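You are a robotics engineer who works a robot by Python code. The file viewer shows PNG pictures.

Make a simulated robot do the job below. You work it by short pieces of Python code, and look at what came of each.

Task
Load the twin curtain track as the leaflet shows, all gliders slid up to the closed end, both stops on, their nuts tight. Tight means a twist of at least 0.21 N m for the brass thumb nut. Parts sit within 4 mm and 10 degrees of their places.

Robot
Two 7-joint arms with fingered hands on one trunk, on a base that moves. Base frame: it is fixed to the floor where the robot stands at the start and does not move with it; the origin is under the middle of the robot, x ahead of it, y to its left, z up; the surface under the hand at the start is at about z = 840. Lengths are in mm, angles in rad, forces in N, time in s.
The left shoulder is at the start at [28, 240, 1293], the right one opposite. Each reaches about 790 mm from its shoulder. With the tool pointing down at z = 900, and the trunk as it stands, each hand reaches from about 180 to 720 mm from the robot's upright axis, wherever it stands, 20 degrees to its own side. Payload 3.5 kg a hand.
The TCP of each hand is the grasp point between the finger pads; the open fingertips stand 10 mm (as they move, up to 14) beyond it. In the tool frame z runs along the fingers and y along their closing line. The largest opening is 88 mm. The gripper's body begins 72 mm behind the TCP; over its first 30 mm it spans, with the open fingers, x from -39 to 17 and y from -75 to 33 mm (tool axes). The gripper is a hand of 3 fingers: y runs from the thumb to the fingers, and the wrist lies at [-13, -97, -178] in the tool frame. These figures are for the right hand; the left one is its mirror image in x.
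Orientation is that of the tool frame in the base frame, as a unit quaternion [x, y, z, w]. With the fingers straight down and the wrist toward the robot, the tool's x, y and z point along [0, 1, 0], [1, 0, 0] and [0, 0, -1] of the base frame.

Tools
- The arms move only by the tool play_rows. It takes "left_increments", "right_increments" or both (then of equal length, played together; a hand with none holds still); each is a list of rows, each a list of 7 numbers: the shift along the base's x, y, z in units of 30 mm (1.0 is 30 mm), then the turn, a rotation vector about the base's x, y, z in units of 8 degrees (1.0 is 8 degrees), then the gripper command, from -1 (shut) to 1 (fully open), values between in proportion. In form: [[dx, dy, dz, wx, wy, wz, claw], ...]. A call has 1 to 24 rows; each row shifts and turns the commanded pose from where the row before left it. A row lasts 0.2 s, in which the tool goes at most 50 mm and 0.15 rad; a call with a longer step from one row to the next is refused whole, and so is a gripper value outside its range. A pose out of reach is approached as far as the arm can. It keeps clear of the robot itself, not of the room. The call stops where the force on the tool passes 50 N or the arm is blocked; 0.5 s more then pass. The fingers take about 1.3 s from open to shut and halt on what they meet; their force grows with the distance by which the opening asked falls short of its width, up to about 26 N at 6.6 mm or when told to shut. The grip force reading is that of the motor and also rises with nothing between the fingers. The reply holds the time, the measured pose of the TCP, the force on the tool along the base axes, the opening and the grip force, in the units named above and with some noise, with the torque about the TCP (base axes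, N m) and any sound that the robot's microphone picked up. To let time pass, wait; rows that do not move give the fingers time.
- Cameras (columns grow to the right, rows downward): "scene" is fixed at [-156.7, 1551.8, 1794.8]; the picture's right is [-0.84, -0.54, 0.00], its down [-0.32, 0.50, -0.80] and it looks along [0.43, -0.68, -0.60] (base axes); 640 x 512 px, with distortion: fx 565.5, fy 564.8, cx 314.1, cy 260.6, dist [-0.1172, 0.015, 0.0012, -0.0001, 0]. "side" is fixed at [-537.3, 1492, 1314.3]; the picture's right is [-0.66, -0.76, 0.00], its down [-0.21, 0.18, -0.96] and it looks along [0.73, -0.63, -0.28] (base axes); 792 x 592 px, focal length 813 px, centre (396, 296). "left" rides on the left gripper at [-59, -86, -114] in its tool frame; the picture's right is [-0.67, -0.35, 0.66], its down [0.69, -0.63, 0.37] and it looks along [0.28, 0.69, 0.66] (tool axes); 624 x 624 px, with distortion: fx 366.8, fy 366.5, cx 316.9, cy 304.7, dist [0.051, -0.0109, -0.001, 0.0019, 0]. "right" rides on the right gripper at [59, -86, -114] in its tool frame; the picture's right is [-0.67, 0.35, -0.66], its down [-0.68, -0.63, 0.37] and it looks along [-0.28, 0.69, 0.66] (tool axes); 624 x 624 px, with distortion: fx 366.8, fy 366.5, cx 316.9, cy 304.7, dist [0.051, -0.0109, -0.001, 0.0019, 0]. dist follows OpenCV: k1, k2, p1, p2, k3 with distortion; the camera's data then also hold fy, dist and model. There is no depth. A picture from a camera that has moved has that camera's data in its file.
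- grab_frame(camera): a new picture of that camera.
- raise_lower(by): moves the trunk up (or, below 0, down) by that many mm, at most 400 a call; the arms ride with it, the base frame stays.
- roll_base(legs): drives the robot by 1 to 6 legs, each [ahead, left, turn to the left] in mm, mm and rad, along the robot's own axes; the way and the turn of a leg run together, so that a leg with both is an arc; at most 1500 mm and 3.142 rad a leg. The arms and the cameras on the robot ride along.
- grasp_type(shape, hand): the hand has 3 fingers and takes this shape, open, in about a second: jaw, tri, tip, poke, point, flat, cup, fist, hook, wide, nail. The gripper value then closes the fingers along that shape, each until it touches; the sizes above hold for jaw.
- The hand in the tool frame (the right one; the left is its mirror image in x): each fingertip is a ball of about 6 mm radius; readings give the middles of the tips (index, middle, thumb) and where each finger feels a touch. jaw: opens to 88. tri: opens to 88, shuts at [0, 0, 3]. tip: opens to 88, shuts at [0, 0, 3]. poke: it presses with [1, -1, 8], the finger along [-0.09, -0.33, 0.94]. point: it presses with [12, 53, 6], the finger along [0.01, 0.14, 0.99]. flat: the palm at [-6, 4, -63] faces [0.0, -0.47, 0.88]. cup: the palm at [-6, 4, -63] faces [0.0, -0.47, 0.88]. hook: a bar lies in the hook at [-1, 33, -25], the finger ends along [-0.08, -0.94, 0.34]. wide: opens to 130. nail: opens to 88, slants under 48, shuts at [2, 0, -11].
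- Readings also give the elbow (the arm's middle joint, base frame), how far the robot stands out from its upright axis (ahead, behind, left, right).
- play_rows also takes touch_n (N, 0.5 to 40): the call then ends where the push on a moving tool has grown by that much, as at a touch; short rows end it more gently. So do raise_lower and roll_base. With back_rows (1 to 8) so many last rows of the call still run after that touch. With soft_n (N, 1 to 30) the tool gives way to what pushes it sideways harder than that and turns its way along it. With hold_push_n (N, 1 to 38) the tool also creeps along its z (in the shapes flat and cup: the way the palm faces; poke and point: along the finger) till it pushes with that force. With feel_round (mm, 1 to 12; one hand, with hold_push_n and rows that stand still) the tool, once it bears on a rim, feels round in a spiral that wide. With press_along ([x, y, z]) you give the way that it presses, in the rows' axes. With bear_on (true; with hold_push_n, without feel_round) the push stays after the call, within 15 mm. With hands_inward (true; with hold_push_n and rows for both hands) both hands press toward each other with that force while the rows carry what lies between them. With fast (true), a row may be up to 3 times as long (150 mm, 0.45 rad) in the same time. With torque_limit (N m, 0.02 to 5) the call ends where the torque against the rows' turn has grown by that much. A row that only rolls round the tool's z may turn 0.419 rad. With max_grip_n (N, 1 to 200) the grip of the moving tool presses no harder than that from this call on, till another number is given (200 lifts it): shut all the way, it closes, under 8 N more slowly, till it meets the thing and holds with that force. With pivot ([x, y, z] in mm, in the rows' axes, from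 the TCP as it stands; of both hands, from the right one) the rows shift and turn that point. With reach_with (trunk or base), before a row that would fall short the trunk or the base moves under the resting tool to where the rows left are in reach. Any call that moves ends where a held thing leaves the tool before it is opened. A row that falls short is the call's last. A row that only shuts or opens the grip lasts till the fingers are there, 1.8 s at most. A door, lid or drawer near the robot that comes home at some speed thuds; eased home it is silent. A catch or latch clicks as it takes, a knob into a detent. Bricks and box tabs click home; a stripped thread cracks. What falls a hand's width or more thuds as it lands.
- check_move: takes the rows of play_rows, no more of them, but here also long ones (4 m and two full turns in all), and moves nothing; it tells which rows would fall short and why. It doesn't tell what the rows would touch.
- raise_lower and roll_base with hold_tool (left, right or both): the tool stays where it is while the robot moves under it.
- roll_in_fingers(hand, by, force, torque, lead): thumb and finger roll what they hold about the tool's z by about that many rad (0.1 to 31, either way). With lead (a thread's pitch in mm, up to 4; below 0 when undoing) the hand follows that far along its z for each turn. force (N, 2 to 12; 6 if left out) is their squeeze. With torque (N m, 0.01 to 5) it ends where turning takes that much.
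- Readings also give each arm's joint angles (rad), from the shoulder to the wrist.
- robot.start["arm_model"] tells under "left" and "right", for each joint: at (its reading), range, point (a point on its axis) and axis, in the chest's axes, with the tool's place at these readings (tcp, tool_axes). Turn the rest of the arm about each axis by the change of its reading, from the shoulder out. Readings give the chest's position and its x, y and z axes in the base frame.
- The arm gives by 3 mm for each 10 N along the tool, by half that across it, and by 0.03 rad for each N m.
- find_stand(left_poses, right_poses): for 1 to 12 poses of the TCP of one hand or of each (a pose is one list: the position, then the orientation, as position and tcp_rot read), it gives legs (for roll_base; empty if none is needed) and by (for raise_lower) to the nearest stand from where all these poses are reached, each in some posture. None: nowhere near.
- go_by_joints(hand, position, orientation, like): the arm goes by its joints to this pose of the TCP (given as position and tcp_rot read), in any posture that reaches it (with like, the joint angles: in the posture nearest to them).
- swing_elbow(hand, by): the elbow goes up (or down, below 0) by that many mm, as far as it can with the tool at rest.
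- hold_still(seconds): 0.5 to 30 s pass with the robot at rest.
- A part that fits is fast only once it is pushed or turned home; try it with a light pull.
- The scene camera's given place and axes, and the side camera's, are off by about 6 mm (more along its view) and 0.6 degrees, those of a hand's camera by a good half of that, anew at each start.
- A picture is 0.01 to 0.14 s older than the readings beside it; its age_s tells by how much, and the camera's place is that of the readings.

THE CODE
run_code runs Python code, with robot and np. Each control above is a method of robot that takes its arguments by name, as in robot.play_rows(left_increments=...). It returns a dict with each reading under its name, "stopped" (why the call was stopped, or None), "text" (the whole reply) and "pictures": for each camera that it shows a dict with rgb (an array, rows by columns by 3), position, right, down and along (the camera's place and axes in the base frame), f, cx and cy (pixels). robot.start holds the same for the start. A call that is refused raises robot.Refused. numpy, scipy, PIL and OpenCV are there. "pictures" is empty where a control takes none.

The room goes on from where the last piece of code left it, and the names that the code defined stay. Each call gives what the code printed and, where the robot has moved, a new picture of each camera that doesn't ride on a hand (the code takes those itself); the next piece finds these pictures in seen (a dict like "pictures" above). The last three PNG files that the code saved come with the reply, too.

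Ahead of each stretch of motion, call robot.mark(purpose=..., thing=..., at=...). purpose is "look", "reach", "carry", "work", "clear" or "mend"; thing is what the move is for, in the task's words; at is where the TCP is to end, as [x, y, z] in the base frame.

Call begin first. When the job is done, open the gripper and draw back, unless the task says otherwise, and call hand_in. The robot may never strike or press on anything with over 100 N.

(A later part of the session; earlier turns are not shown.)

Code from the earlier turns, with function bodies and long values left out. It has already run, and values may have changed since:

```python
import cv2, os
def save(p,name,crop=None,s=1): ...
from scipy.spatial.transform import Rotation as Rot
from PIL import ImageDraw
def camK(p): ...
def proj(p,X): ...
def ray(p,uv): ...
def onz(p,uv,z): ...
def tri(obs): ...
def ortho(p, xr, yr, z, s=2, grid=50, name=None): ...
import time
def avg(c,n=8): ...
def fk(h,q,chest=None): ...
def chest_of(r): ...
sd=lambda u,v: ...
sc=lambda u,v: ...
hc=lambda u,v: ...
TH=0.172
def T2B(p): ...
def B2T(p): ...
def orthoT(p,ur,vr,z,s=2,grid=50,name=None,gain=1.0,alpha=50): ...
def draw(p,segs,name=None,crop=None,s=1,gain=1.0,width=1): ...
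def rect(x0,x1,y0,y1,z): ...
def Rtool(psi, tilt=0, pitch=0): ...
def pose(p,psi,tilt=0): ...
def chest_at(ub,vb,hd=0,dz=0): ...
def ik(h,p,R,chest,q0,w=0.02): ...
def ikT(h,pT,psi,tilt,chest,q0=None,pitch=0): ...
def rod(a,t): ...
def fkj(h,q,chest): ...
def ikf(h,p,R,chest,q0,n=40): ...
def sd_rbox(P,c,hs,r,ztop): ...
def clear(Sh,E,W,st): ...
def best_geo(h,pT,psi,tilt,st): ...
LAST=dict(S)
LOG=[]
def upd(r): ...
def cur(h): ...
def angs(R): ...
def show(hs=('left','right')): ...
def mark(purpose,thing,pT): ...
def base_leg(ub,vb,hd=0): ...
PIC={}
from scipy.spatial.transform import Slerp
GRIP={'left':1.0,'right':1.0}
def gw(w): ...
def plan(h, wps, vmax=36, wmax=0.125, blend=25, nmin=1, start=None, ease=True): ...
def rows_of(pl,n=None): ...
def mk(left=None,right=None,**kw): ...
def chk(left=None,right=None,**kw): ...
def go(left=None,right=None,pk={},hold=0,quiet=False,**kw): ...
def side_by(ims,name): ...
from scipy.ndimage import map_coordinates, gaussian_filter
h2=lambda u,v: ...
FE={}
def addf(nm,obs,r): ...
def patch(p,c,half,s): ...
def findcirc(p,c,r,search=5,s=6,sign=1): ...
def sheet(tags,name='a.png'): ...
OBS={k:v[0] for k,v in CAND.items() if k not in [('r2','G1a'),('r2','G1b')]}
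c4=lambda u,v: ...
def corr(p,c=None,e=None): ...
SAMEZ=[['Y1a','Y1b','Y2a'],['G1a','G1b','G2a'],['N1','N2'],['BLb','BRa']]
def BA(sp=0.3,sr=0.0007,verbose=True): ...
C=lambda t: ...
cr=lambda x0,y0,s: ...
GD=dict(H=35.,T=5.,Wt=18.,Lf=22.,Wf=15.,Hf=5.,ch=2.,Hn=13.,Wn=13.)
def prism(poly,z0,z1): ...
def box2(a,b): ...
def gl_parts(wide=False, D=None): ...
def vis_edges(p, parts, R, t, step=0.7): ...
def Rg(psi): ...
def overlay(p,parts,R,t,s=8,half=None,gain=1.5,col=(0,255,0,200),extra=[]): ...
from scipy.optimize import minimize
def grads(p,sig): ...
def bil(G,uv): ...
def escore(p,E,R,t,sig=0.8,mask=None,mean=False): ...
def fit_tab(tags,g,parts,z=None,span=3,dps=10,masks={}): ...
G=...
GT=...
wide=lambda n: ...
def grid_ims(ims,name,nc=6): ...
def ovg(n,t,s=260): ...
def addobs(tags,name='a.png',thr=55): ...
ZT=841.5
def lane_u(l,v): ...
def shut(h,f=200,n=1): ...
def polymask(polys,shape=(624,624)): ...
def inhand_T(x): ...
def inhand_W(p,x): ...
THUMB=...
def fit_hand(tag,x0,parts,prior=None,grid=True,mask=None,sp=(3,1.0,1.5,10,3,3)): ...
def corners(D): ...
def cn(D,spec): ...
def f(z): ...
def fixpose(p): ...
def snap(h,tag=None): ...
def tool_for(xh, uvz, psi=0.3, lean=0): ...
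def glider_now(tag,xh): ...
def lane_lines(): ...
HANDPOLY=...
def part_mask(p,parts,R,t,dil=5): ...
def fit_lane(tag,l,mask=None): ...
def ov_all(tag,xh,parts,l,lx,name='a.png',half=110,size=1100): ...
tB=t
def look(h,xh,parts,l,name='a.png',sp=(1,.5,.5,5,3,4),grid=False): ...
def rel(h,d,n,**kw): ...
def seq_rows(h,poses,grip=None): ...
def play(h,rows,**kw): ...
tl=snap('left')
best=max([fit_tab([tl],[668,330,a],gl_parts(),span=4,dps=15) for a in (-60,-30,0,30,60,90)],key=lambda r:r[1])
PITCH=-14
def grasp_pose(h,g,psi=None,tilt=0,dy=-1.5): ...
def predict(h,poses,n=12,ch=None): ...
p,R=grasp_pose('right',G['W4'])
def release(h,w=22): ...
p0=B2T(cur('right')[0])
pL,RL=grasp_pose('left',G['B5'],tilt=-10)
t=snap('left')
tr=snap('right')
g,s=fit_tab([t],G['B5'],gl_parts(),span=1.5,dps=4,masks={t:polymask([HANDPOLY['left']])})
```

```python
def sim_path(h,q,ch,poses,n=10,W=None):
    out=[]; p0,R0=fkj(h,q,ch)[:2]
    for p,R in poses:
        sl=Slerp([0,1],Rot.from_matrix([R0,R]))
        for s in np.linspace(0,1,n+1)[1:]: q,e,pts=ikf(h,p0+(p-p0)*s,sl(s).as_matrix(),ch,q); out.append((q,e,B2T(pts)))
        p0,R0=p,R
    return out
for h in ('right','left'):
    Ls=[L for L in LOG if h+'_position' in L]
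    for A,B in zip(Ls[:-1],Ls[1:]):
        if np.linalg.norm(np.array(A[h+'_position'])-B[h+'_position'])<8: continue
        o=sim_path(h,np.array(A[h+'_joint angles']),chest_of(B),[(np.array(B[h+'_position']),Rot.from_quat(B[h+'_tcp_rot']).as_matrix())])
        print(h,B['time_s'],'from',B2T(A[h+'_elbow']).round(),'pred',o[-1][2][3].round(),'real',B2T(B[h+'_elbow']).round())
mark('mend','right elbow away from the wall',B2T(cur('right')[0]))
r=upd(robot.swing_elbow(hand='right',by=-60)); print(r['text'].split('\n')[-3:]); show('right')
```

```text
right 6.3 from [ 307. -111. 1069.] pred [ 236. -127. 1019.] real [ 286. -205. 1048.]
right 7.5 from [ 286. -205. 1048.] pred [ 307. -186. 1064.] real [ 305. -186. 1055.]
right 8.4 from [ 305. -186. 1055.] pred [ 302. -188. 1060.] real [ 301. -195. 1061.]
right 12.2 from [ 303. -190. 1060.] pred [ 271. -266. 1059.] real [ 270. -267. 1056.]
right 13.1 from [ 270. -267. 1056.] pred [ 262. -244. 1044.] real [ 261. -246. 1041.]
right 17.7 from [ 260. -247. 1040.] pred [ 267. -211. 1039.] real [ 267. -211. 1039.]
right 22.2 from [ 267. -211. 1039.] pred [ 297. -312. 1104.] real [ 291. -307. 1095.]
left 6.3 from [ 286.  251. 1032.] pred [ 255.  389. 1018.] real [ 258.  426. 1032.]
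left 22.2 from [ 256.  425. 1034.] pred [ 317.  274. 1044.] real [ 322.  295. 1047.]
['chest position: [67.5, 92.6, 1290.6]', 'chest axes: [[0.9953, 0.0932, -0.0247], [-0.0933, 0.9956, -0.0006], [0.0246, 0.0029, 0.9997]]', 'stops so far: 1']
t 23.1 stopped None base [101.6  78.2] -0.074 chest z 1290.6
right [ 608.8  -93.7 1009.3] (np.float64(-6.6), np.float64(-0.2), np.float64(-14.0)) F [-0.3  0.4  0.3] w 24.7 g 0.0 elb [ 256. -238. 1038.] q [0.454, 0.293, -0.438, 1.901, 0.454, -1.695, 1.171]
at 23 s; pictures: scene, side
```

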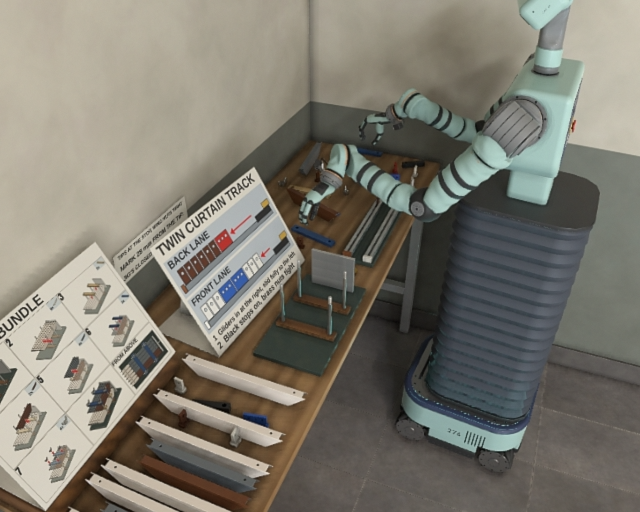

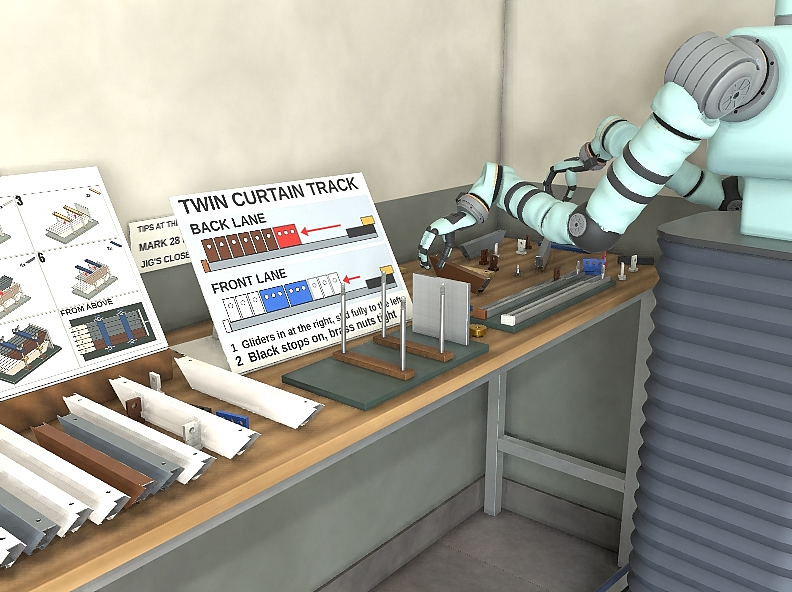

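```python
def stand_of(L):
    x,y,a=L['robot x, y, heading']; b=B2T([x,y,0]); return (b[0],b[1],a-TH,L['chest position'][2]-1290.3)
for L in LOG:
    if 'right_position' in L:
        print(L['time_s'],[np.round(clear(*B2T(fkj(h,L[h+'_joint angles'],chest_of(L))[2])[[1,3,5]],stand_of(L))) for h in ('left','right')])
t=snap('left'); print(t,B2T(PIC[t]['tcp']))
FE['BLa']=[B2T(onz(C('l2'),h2(998,745),850.2)),4.5]; SAMEZ[3].append('BLa'); print(FE['BLa'])
addobs(['l2',t,tr,'r4','r5',tB],thr=50)
```

```text
4.1 [array([ -9., 134., 526.]), array([ 31., 152., 165.])]
6.3 [array([123., 153., 654.]), array([ 75., 147., 104.])]
7.5 [array([122., 155., 652.]), array([ 73., 136., 121.])]
8.4 [array([122., 155., 652.]), array([ 75., 122., 117.])]
9.0 [array([122., 155., 652.]), array([ 74., 124., 120.])]
10.1 [array([122., 155., 652.]), array([ 75., 124., 119.])]
12.2 [array([122., 155., 652.]), array([ 60., 130.,  40.])]
13.1 [array([122., 155., 652.]), array([ 43., 120.,  63.])]
14.3 [array([122., 155., 652.]), array([ 44., 117.,  63.])]
15.7 [array([122., 155., 652.]), array([ 44., 110.,  60.])]
17.7 [array([123., 155., 653.]), array([ 30., 109.,  96.])]
19.0 [array([123., 155., 653.]), array([ 30., 109.,  96.])]
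22.2 [array([ 48., 119., 513.]), array([160., 184.,  -1.])]
23.1 [array([ 47., 119., 513.]), array([ 90., 156.,  70.])]
l_10 [652.54583545 316.0693792  929.60164236]
[array([594.40745916, 287.85677355, 850.2       ]), 4.5]
at 23 s; pictures: a.png
```

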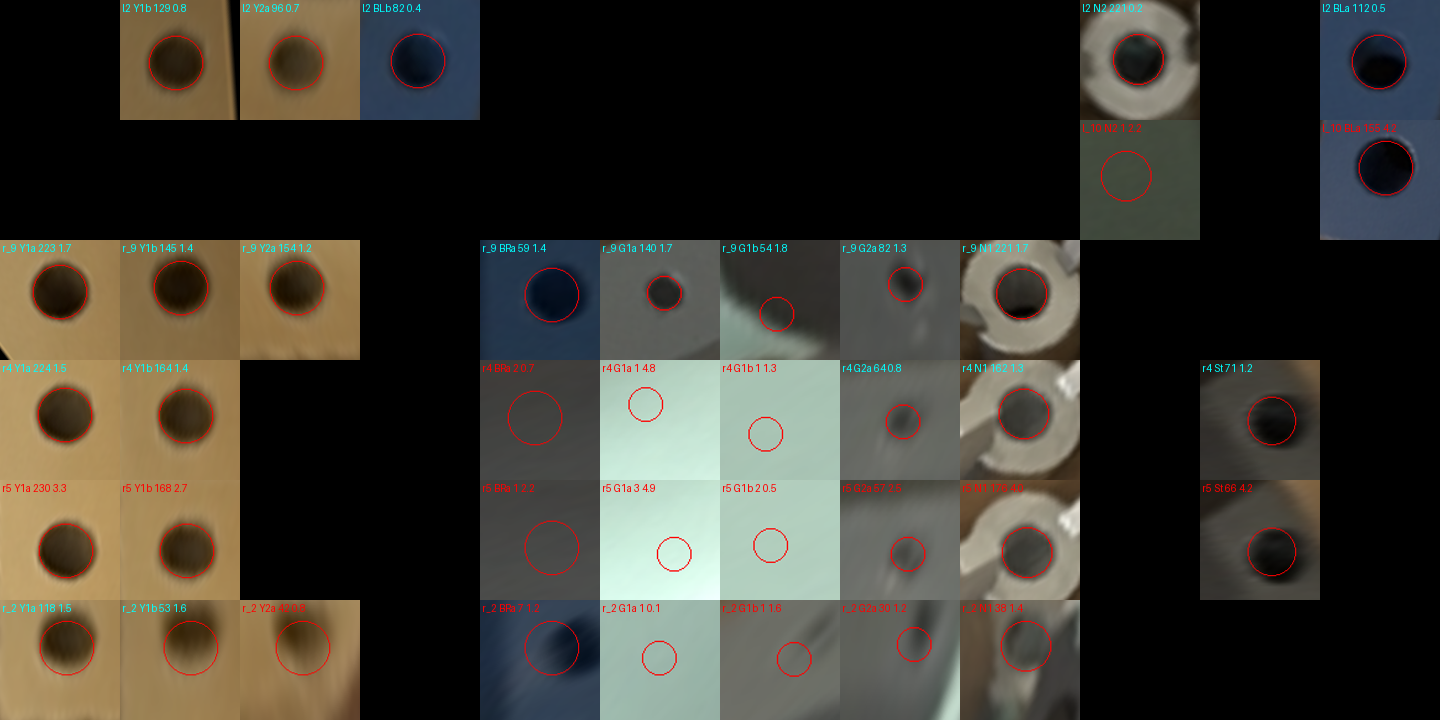

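```python
for k in [('r_9','G1b'),('r_2','Y1a'),('r_2','Y1b')]: OBS.pop(k,None)
for tg_,nm in [('l_10','BLa'),('r5','Y1a'),('r5','Y1b'),('r5','N1'),('r5','St')]: OBS[tg_,nm]=findcirc(C(tg_),FE[nm][0],FE[nm][1],search=3)[0]
BA(sp=0.55,sr=0.001)
BOX=[((445,570),(470,490),967),((435,575),(545,675),988)]   # jig plate and rods
def obst(P):
    d={'wall':P[:,1]+358,'back':915-P[:,0]}
    d['jig']=np.min([np.linalg.norm(np.c_[np.maximum(np.maximum(a[0]-P[:,0],P[:,0]-a[1]),0),np.maximum(np.maximum(b[0]-P[:,1],P[:,1]-b[1]),0),np.maximum(P[:,2]-z,0)],axis=1) for a,b,z in BOX],0)
    A=np.array([626,388,845.]); e1=np.array([22,420,0.]); e2=np.array([142,-6,267.]); 
    s=np.clip((P-A)@e1/(e1@e1),0,1); t=np.clip((P-A)@e2/(e2@e2),0,1); d['leaf']=np.linalg.norm(P-A-s[:,None]*e1-t[:,None]*e2,axis=1)
    A=np.array([730,865,880.]); e1=np.array([0,600,0.]); e2=np.array([140,0,280.])
    s=np.clip((P-A)@e1/(e1@e1),0,1); t=np.clip((P-A)@e2/(e2@e2),0,1); d['leaf2']=np.linalg.norm(P-A-s[:,None]*e1-t[:,None]*e2,axis=1)
    return d
def arm_spheres(h,pts,p,R):
    sg=1 if h=='left' else -1; ts=np.linspace(0,1,7)[:,None]; Sh,E,W=pts[1],pts[3],pts[5]
    loc=np.array([[-59*sg,-86,-114],[10*sg,-55,-125],[10*sg,-20,-88],[2*sg,22,-55],[0,-40,-45]],float)
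    P=np.vstack([Sh+(E-Sh)*(0.4+0.6*ts),E+(W-E)*ts,B2T(p+loc@R.T)]); rad=np.r_[np.full(7,50),np.linspace(50,42,7),24,42,38,20,20]
    return P,rad
def guard(h,rows,ch=None,st=None,q=None,start=None,verbose=True,colm=25):
    ch=ch or chest_of(LAST); st=st or stand_of(LAST); q=np.array(LAST[h+'_joint angles']) if q is None else q
    p,R=cur(h) if start is None else start; worst={}; emax=0; sph=[]
    cf=lambda pts:clear(*B2T(pts)[[1,3,5]],st)[0]
    for row in rows:
        for k in range(2):
            p=p+np.array(row[:3])*15; R=Rot.from_rotvec(np.array(row[3:6])*np.radians(4)).as_matrix()@R
            q,e,pts=ikf(h,p,R,ch,q)
            for it in range(12):
                c0=cf(pts)
                if c0>=colm: break
                J=fkj(h,q,ch)[3]; nv=np.linalg.svd(J)[2][-1]
                o=[ikf(h,p,R,ch,q+sg*0.04*nv) for sg in (1,-1)]; b=max(o,key=lambda x:cf(x[2])-x[1])
                if cf(b[2])<=c0+0.3: break
                q,e,pts=b
        emax=max(emax,e); P,rad=arm_spheres(h,B2T(pts),p,R); d=obst(P); sph.append((P,rad))
        d['bench']=np.where(np.arange(len(P))<16,np.hypot(np.maximum(402-P[:,0],0),np.maximum(P[:,2]-893,0)),999); 
        for k,v in d.items(): worst[k]=min(worst.get(k,999),(v-rad).min())
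        worst['col']=min(worst.get('col',999),cf(pts))
    if verbose: print(' guard',h,'err %.1f'%emax,{k:int(v) for k,v in worst.items() if v<90},'elb',B2T(pts)[3].round(),'q',q.round(2))
    return worst,emax,q,(p,R),sph
_go=go
def go(left=None,right=None,pk={},lim=18,dry=False,**kw):
    a=mk(left,right,**pk); bad=False; n=len(list(a.values())[0]); sp={}
    for h in ('left','right'):
        mv=h+'_increments' in a
        w,e,q,_,sp[h]=guard(h,a.get(h+'_increments',[[0]*7]),verbose=mv)
        if mv and (min(v for k,v in w.items() if k!='col')<lim or w['wall']<max(lim,30) or e>2): bad=True
    dmin=min((np.linalg.norm(A[0][:,None]-B[0][None],axis=2)-A[1][:,None]-B[1][None]).min() for A,B in zip(sp['left']*(n if len(sp['left'])==1 else 1),sp['right']*(n if len(sp['right'])==1 else 1)))
    if dmin<80: print(' arms apart',round(dmin))
    if dry: print(' rows',n); return
    if bad or dmin<10: raise RuntimeError('guard refuses')
    return _go(left,right,pk,**kw)
g,s=fit_tab([t],G['B5'],gl_parts(),span=3,dps=4,masks={t:polymask([HANDPOLY['left']])}); print(g,s, fit_tab([tl],G['B5'],gl_parts(),span=0))
G['B5']=g; pL,RL=grasp_pose('left',G['B5'],tilt=-10)
go(left=[(pL+[0,-2,26],RL,gw(26)),(pL,RL)],dry=True)
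```

```text
l0 rms 0.1 max Y2a 0.21 pose [-0.2  0.6 -0.4] [0.4 0.5 0.4]
l2 rms 0.05 max Y1b 0.07 pose [ 0.2 -0.3  0.3] [-0.4 -0.4 -0.2]
l_10 rms 0.03 max BLa 0.05 pose [-0.3  0.   0.2] [-0.   0.1 -0. ]
r0 rms 0.08 max G1a 0.19 pose [ 0.1  0.1 -0.1] [0.1 0.  0. ]
r1 rms 0.13 max St 0.37 pose [-0.2 -0.6  0.6] [-0.7  0.2 -0.9]
r2 rms 0.05 max Y2a 0.08 pose [ 0.3 -0.8  0.2] [ 0.1 -0.2 -0.4]
r3 rms 0.09 max G2a 0.18 pose [-0.  0. -0.] [ 0.2  0.2 -0.1]
r4 rms 0.13 max N1 0.32 pose [-0.7  0.2  0.1] [ 0.  -0.6  1. ]
r5 rms 0.07 max N1 0.13 pose [2.  0.9 0. ] [ 0.3 -0.3  0.5]
r_9 rms 0.08 max Y1a 0.18 pose [-0.2 -0.  -1. ] [-0.3  0.5 -0.4]
tip r2 0 [-0.7 -1.8]
tip r2 1 [-0.   0.8]
tip l2 0 [ 1.  -0.5]
tip l2 1 [ 0.9 -1.1]
L [-3.28  1.07  1.74] [ 0.38 -0.03 -0.18] [0.7 0.7 0.8] R [-1.13  0.07  0.42] [ 0.19 -0.16  0.01] [0.7 0.7 0.9]
{'Y1a': [707.2, 33.7, 849.9], 'Y1b': [828.3, 33.5, 849.9], 'Y2a': [880.0, 140.7, 849.9], 'BLb': [712.9, 258.4, 849.6], 'BRa': [638.5, -330.4, 849.6], 'G1a': [634.9, -80.5, 880.3], 'G1b': [709.4, -248.8, 880.2], 'G2a': [832.4, -65.2, 880.2], 'N1': [649.7, -9.4, 851.0], 'N2': [587.9, 411.9, 851.0], 'St': [515.7, -276.7, 857.5], 'BLa': [595.4, 288.6, 849.5]}
[669.3854207  333.92048405  91.89853444] 5.061821408051714 (array([666.8737165 , 334.89782245,  92.24087436]), np.float64(3.569510870565009))
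 guard left err 0.2 {'leaf': 25, 'bench': 40, 'col': 53} elb [ 371.  275. 1090.] q [ 0.78  0.05 -0.1   0.69 -0.05 -1.99  2.7 ]
 rows 4
at 23 s; pictures: none, as the robot has not moved
```

```python
def prehand(t,g):
    # glider on the bench -> where its grip point lies in the tool frame
    p=PIC[t]; c=p['R'].T@(T2B([g[0],g[1],ZT+GD['H']-9])-p['tcp'])
    best=None
    for ps in (g[2],g[2]+180):
        rv=np.degrees(Rot.from_matrix(p['R'].T@Rg(ps)@np.array([[0,1,0],[1,0,0],[0,0,-1.]])).as_rotvec())
        if best is None or np.linalg.norm(rv)<np.linalg.norm(best): best=rv
    return np.r_[c,best]
def see_glider(h,n,name='a.png',span=1.5,dps=4):
    t=snap(h); g,s=fit_tab([t],G[n],gl_parts(wide(n)),span=span,dps=dps,masks={t:polymask([THUMBP(t)])}); x=prehand(t,g)
    print(t,n,g.round(1),round(s,2),'in tool',x.round(1)); G[n]=g
    if name: overlay(C(t),gl_parts(wide(n)),Rg(g[2]),T2B([g[0],g[1],ZT]),700,half=90 if wide(n) else 70).save(name)
    return t,x
def THUMBP(t):
    p=C(t); tip=p['tips'][2]; sg=1 if p['hand']=='right' else -1
    S_=[(tip+[0,-1.5,0],7.5),(tip+[0,-7,-13],9),(np.array([0,tip[1]*0.55-22,-32]),11),(np.array([0,-38,-55]),17)]
    d=np.random.default_rng(0).normal(size=(150,3)); d/=np.linalg.norm(d,axis=1)[:,None]
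    X=np.vstack([c+r*d for c,r in S_]); uv=proj(p,p['tcp']+X@p['R'].T); uv=uv[uv.min(1)>-1000]
    return cv2.convexHull(uv.astype(np.float32))[:,0]
mark('reach','brown glider',pL)
go(left=[(pL+[0,-2,26],RL,gw(26)),(pL,RL)],pk=dict(blend=8,vmax=22))
t,xp=see_glider('left','B5')
im=draw(C(t),[],None,None,1.5); ImageDraw.Draw(im).polygon([tuple(q) for q in THUMBP(t)*1.5],outline='red'); im.save('b.png'); print(LAST['left_fingertips'])
```

```text
guard left err 0.1 {'leaf': 25, 'bench': 40, 'col': 52} elb [ 371.  275. 1090.] q [ 0.78  0.04 -0.1   0.69 -0.05 -1.99  2.7 ]
>> ["left joints allow a turn about the tool's z of: [3.665, -0.175]", 'stops so far: 1']
t 24.5 stopped None base [101.6  78.2] -0.074 chest z 1291.3
left [670.3 333.7 870. ] (np.float64(94.5), np.float64(-10.2), np.float64(-13.8)) F [0.4 0.3 0.2] w 26.2 g 0.0 elb [ 366.  275. 1085.] q [0.761, 0.031, -0.072, 0.733, -0.075, -2.005, 2.693]
l_11 B5 [669.9 334.6  91.9] 4.66 in tool [ 1.1 -1.   1.7 14.1  9.9  1.4]
[[-4.8, 18.2, 3.4], [9.6, 19.1, 3.2], [0.2, -20.0, 2.6]]
at 24 s; pictures: scene, side, a.png, b.png
```

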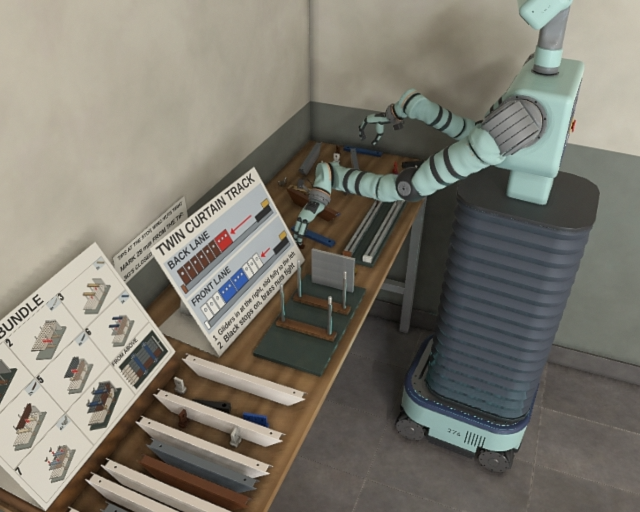

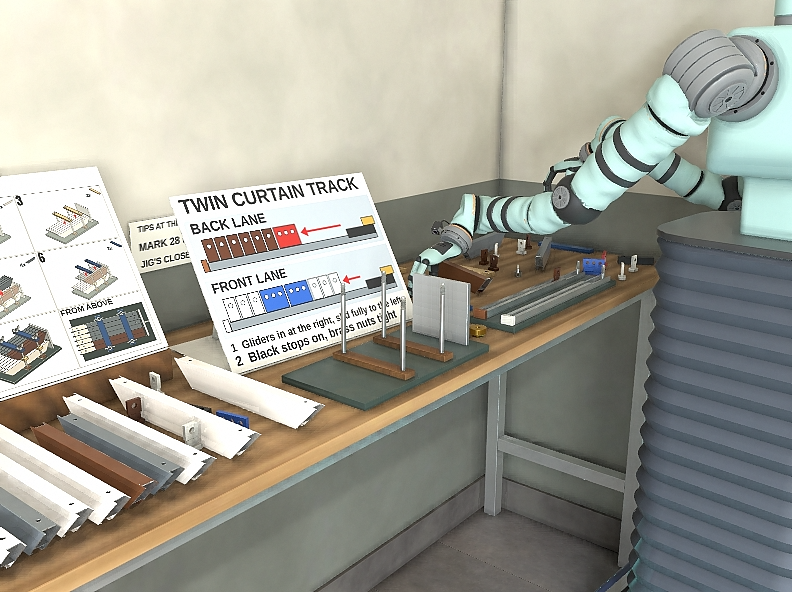

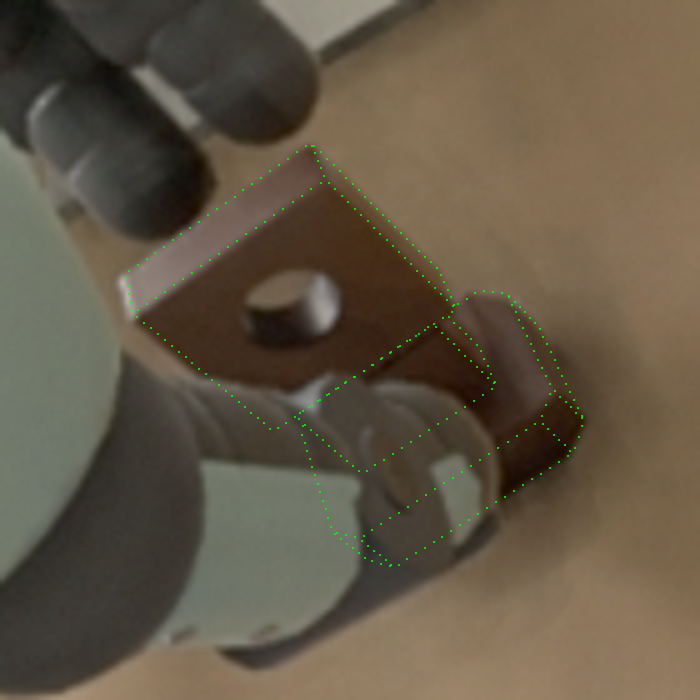

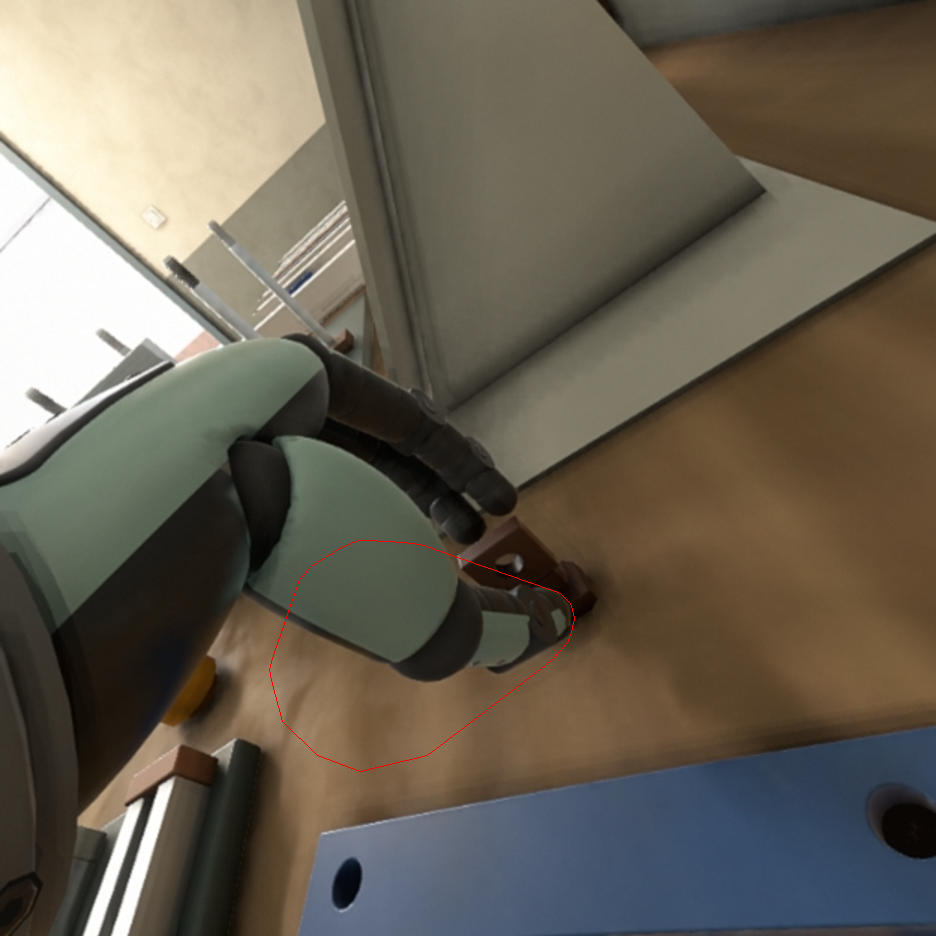

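```python
def mirror_poly(poly,depth=140):
    pr=C('r5'); pl=C('l_11'); X=[]
    for uv in poly:
        o,v=ray(pr,uv); X.append(pr['R'].T@(o+v*depth-pr['tcp'])*[-1,1,1])
    return proj(pl,pl['tcp']+np.array(X)@pl['R'].T)
a=cr(230,300,7)
THUMB['right']=[a(*q) for q in [(325,675),(335,570),(385,505),(470,490),(530,462),(590,470),(640,500),(800,495),(810,400),(1119,100),(1119,1119),(800,1000),(690,870),(560,830),(440,765),(345,720)]]
THUMB['left']=mirror_poly(THUMB['right']); MASK={h:polymask([THUMB[h]]) for h in THUMB}; HANDPOLY['left']=mirror_poly(HANDPOLY['right'],130)
def see_hand(h,x0,parts,name='a.png',sp=(1.5,1,0.7,6,3,4),grid=False):
    t=snap(h); x,s=fit_hand(t,x0,parts,grid=grid,sp=sp); print(t,'inhand',x.round(1),round(s,2),glider_now(t,x),'tips',LAST[h+'_fingertips'],'touch',LAST.get(h+'_touch'))
    if name: overlay(C(t),parts,*inhand_W(C(t),x),800,half=80).save(name)
    return t,x
shut('left',10)
x0=xp.copy(); x0[1]=-2.5
t,XL=see_hand('left',x0,gl_parts())
```

```text
['left_fingertips: [[-5.6, 6.1, 4.0], [9.4, 5.0, 3.3], [-0.1, -7.8, 1.7]]', "left joints allow a turn about the tool's z of: [3.665, -0.175]", 'stops so far: 1']
t 26.6 stopped None base [101.7  78.2] -0.074 chest z 1291.3
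left [670.1 333.9 868.7] (np.float64(94.5), np.float64(-10.3), np.float64(-13.7)) F [-1.7  0.6  1.2] w 1.2 g 7.3 elb [ 370.  276. 1085.] q [0.764, 0.033, -0.072, 0.728, -0.073, -2.0, 2.691]
l_12 inhand [ 0.4 -2.   1.9 20.7  7.4 -0. ] 3.39 (array([672.75, 330.97, 841.69]), {'psi': 92.2, 'lean': -3.0, 'roll': 6.6}) tips [[-5.6, 6.1, 4.0], [9.4, 5.0, 3.3], [-0.1, -7.8, 1.7]] touch [[-4.9, 2.1, 2.4], [9.0, 1.1, 1.1], [-0.8, -4.5, 4.1]]
at 27 s; pictures: scene, side, a.png
```

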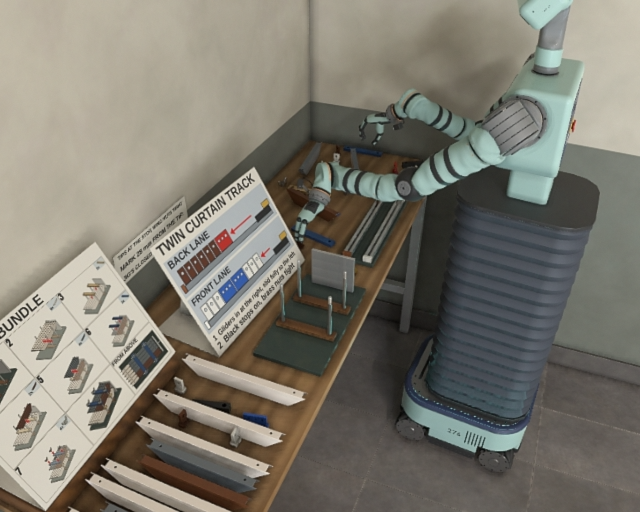

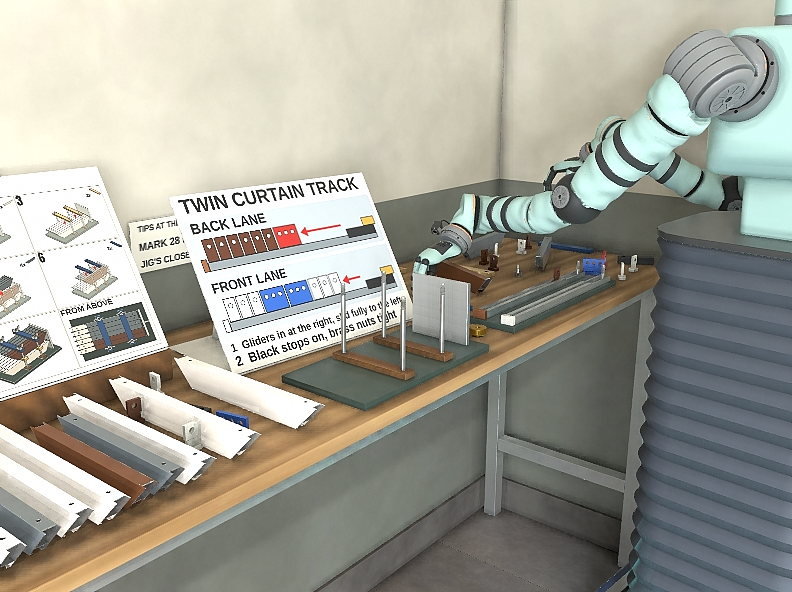

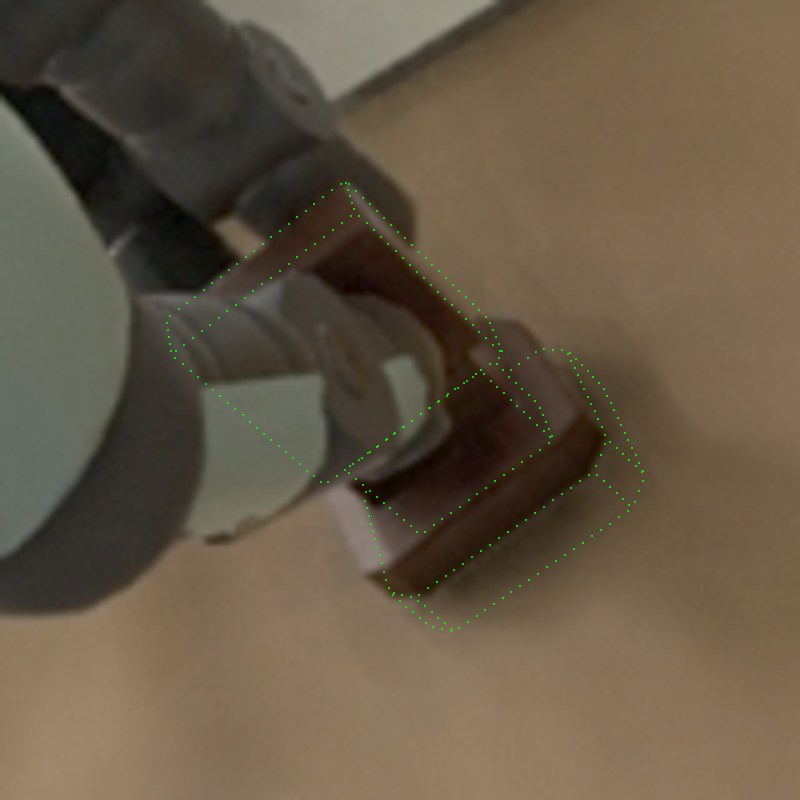

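```python
_GC={}
def grads(p,sig):
    k=(id(p['rgb']),sig)
    if k not in _GC:
        if len(_GC)>40: _GC.clear()
        f=p['rgb'].astype(float); L=np.log(gaussian_filter(f,(0.5,0.5,0))+10)
        a=np.dstack([255*(f/255.)**0.6*0.8,260*(L[...,0]-L[...,1]),130*(L[...,1]-L[...,2])])
        _GC[k]=(p['rgb'],gaussian_filter(a,(sig,sig,0),order=(0,1,0)).astype(np.float32),gaussian_filter(a,(sig,sig,0),order=(1,0,0)).astype(np.float32))
    return _GC[k][1:]
def fit_hand(tag,x0,parts,prior=None,grid=True,mask=None,sp=(3,1.0,1.5,10,3,3)):
    p=C(tag); m=MASK[p['hand']] if mask is None else mask; x0=np.array(x0,float); prior=x0.copy() if prior is None else np.array(prior,float); sp=np.array(sp,float)
    def mkf(x,sig):
        E=vis_edges(p,parts,*inhand_W(p,x),step=0.5)
        return lambda x:-escore(p,E,*inhand_W(p,x),sig,m,True)+0.006*(((x-prior)/sp)**2).sum()
    starts=[x0]
    if grid:
        f=mkf(x0,1.8); cand=[x0+[a,b,0,c,d,0] for a in (-2,-1,0,1,2) for b in (-1,0,1) for c in np.arange(-10,11,2) for d in (-9,-6,-3,0,3,6,9)]
        cand.sort(key=f); starts+=cand[:3]
    res=[]
    for x in starts:
        for sig in (1.6,1.0,0.8):
            f=mkf(x,sig); x=minimize(f,x,method='Nelder-Mead',options=dict(initial_simplex=np.vstack([x,x+np.diag([.5,.5,.5,1.5,1.5,2])]),xatol=0.03,fatol=2e-4,maxfev=900)).x
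        res.append((x,-f(x)))
    return max(res,key=lambda r:r[1])
t0=time.time()
XL,s=fit_hand(t,x0,gl_parts(),grid=True,sp=(1.5,1,0.7,8,5,4)); print(XL.round(1),s,glider_now(t,XL),time.time()-t0)
overlay(C(t),gl_parts(),*inhand_W(C(t),XL),800,half=80).save('a.png')
```

```text
[ 1.5 -1.2  1.3  8.8 10.9 -3.5] 4.2759151994492095 (array([669.84, 336.8 , 842.12]), {'psi': 97.3, 'lean': 0.8, 'roll': -4.7}) 4.565508127212524
at 27 s; pictures: a.png
```

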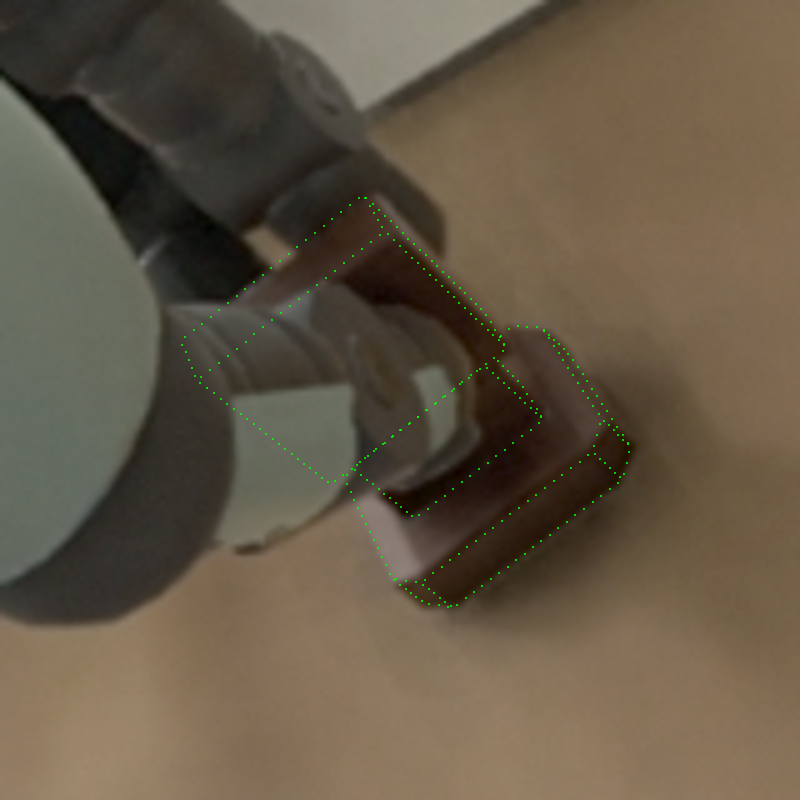

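```python
VD=5   # where small gliders are let down
p1,R1=tool_for(XL,[lane_u('B',VD)-1.2,VD,871.5],lean=4); print(p1,angs(R1))
p0=B2T(cur('left')[0])
wp=[(p0+[0,-4,35],None),([630,270,955],Rtool(70,-10,-12)),([535,60,955],R1),(p1+[0,2,35],R1),(p1,R1)]
go(left=wp,pk=dict(blend=12),dry=True); chk(left=wp)
```

```text
[521.79647338   3.77188437 899.50287366] (np.float64(-2.4), np.float64(-10.9), np.float64(-5.1))
 guard left err 0.3 {'leaf': 28, 'bench': 56, 'col': 26} elb [ 296.  315. 1030.] q [ 0.48  0.16 -0.94  1.68  0.33 -1.57  1.69]
 arms apart 37
 rows 19
check 19 every row is in reach
left fingertips at the last pose, as now bent (base frame): [[520.0, 87.0, 897.0], [517.0, 101.0, 895.0], [506.0, 91.0, 897.0]]
at 27 s; pictures: scene, side
```

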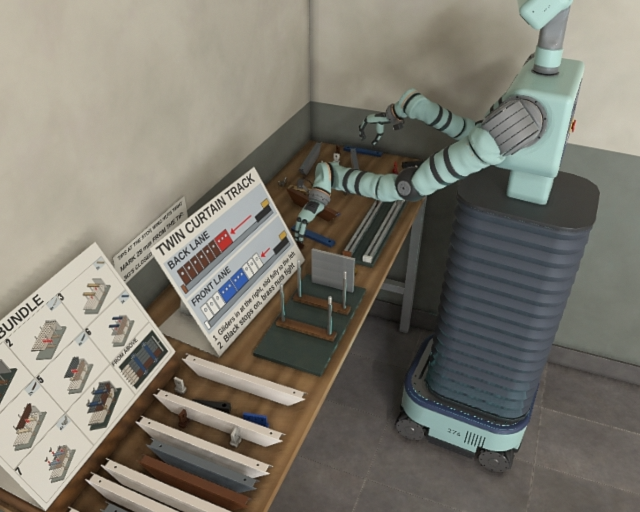

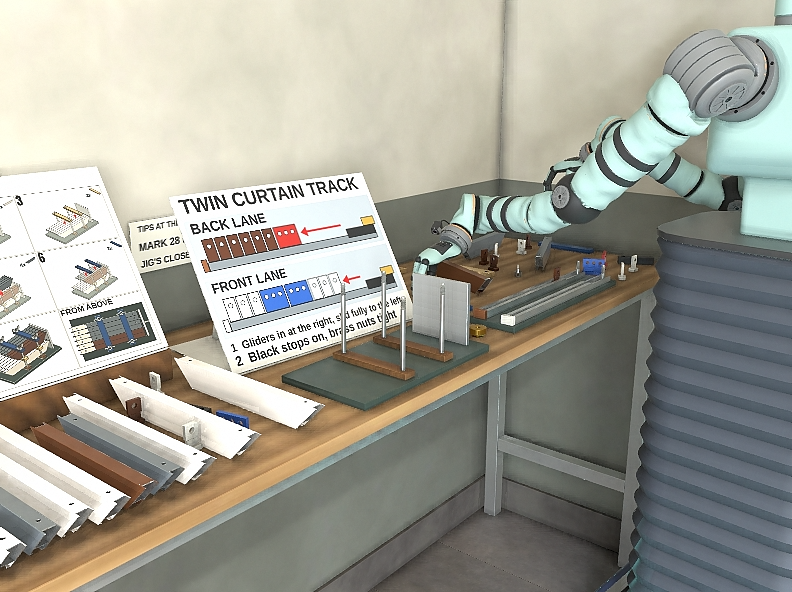

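```python
def look(h,xh,parts,l,name='a.png',sp=(1.5,0.7,0.6,6,4,4),grid=True):
    t=snap(h); x,s=fit_hand(t,xh,parts,grid=grid,sp=sp); lx,s2=fit_lane(t,l,part_mask(C(t),parts,*inhand_W(C(t),x)))
    g,a=glider_now(t,x); du=g[0]-lane_u(l,g[1])-lx[0]
    print(t,'inhand',x.round(1),round(s,2),'foot',g,a,'lane',lx.round(2),round(s2,1),'du %.2f'%du,'dz %.2f'%(g[2]-866.5-lx[2]),'tips',LAST[h+'_fingertips'])
    ov_all(t,x,parts,l,lx,name); return t,x,lx
wp=[(p0+[0,-4,35],None),([630,270,950],Rtool(70,-10,-12)),([532,55,945],R1),(p1+[0,1,30],R1),(p1,R1)]
mark('carry','brown glider',p1)
go(left=wp,pk=dict(blend=10))
t,XL,lx=look('left',XL,gl_parts(),'B')
```

```text
guard left err 0.1 {'leaf': 28, 'bench': 57, 'col': 27} elb [ 297.  316. 1030.] q [ 0.49  0.17 -0.94  1.68  0.33 -1.57  1.7 ]
 arms apart 39
>> ["left joints allow a turn about the tool's z of: [3.665, -0.524]", 'stops so far: 1']
t 30.6 stopped None base [101.7  78.2] -0.074 chest z 1291.4
left [519.8   3.3 901. ] (np.float64(-2.3), np.float64(-11.1), np.float64(-5.0)) F [0.4 0.1 0. ] w 0.2 g 10.5 elb [ 307.  318. 1033.] q [0.52, 0.182, -0.974, 1.686, 0.363, -1.597, 1.752]
l_13 inhand [ 0.4 -1.7  2.1  6.1  9.9 -2.3] 4.44 foot [518.65   2.52 872.07] {'psi': -0.5, 'lean': 1.3, 'roll': 1.2} lane [-0.69 -0.84  0.01 -0.12] 5.8 du -0.84 dz 5.56 tips [[-4.4, 4.7, 3.1], [9.9, 5.1, 3.7], [0.0, -6.9, 1.9]]
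at 31 s; pictures: scene, side, a.png
```

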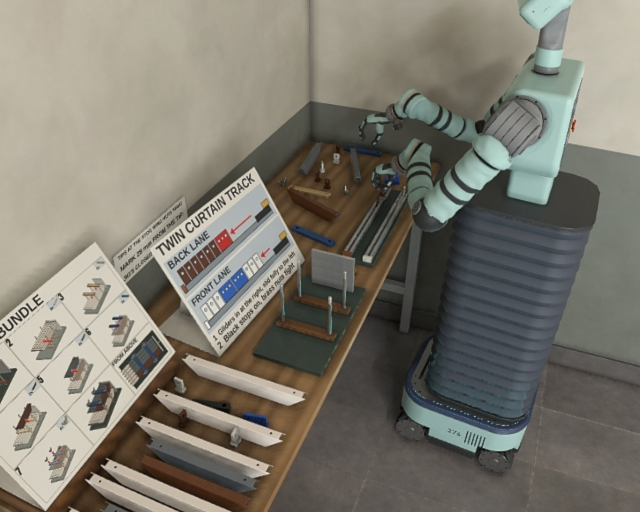

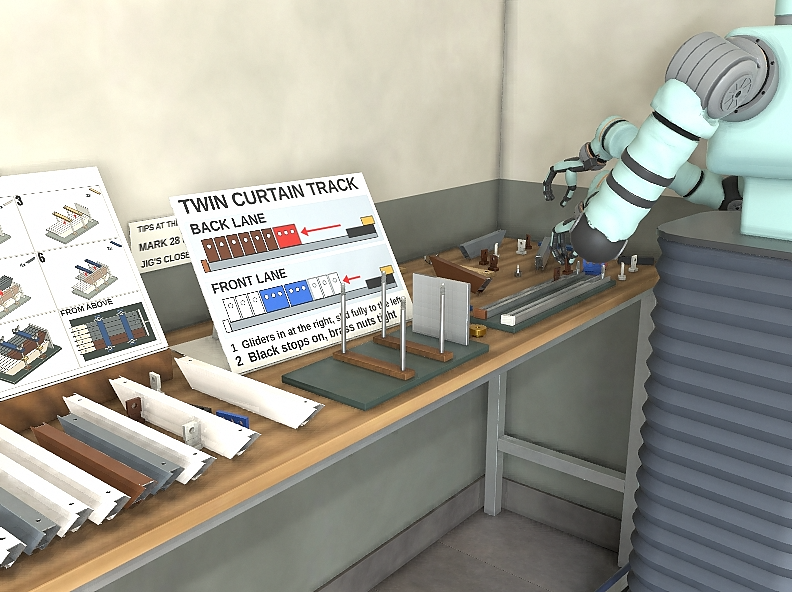

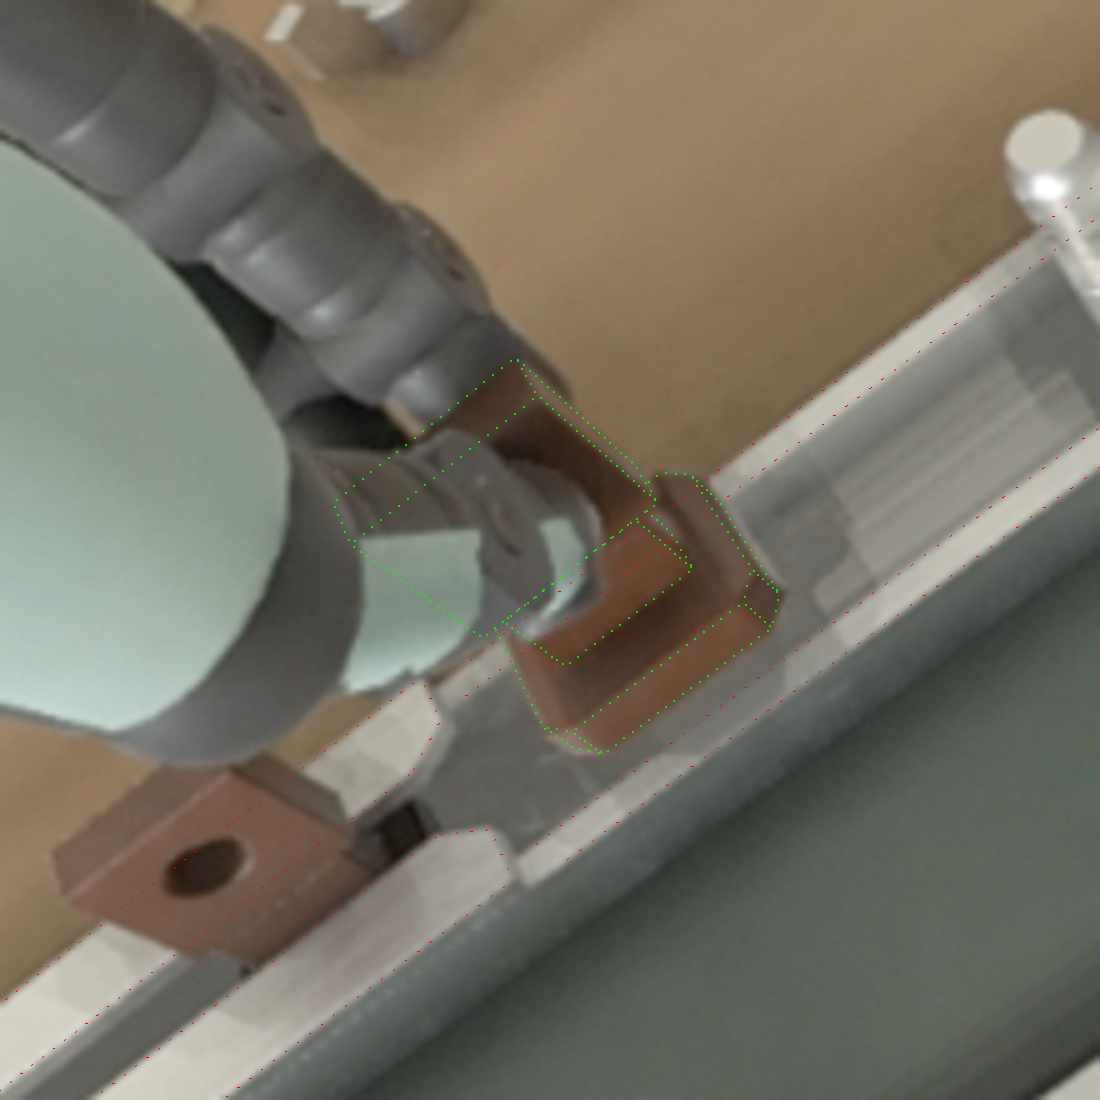

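```python
def insert(h,xh,l,lx,v,parts,lean=7):
    u0=lane_u(l,v)+lx[0]; zw=866.5+lx[2]; ps0=0.3+lx[3]
    ps=[tool_for(xh,[u0+du,v,zw+dz],psi=ps0,lean=ln) for du,dz,ln in [(-1.1,2.6,lean),(-0.8,0.6,lean),(0.3,-0.4,lean),(1.0,-1.6,lean),(0.8,-3.4,lean*0.6),(0.3,-5.2,lean*0.25),(0,-6.6,0)]]
    r=play(h,seq_rows(h,ps),touch_n=4)
    t=snap(h); g,a=glider_now(t,xh); lx2,s2=fit_lane(t,l,part_mask(C(t),parts,*inhand_W(C(t),xh)))
    print(t,'foot',g,a,'lane',lx2.round(2),'du %.2f'%(g[0]-lane_u(l,g[1])-lx2[0]),'dz %.2f'%(g[2]-866.5-lx2[2]))
    ov_all(t,xh,parts,l,lx2,'a.png'); return t,lx2,r
t,lx,r=insert('left',XL,'B',lx,VD,gl_parts())
```

```text
>> ['stops so far: 1']
t 32.5 stopped stopped in row 7 (left hand): the force on the tool changed by as much as was asked; the commanded pose now lies on the row's line, as far along as the tool got base [101.7  78.2] -0.074 chest z 1291.2
left [523.8   5.2 891.1] (np.float64(-1.6), np.float64(-9.9), np.float64(-2.6)) F [-0.5 -0.   2.2] w 0.2 g 10.3 elb [ 306.  311. 1034.] q [0.522, 0.164, -0.948, 1.644, 0.4, -1.609, 1.726]
l_14 foot [520.91   4.85 863.07] {'psi': 0.2, 'lean': 3.9, 'roll': -0.1} lane [-0.51 -1.09 -0.45 -0.17] du 1.24 dz -2.98
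at 32 s; pictures: scene, side, a.png
```

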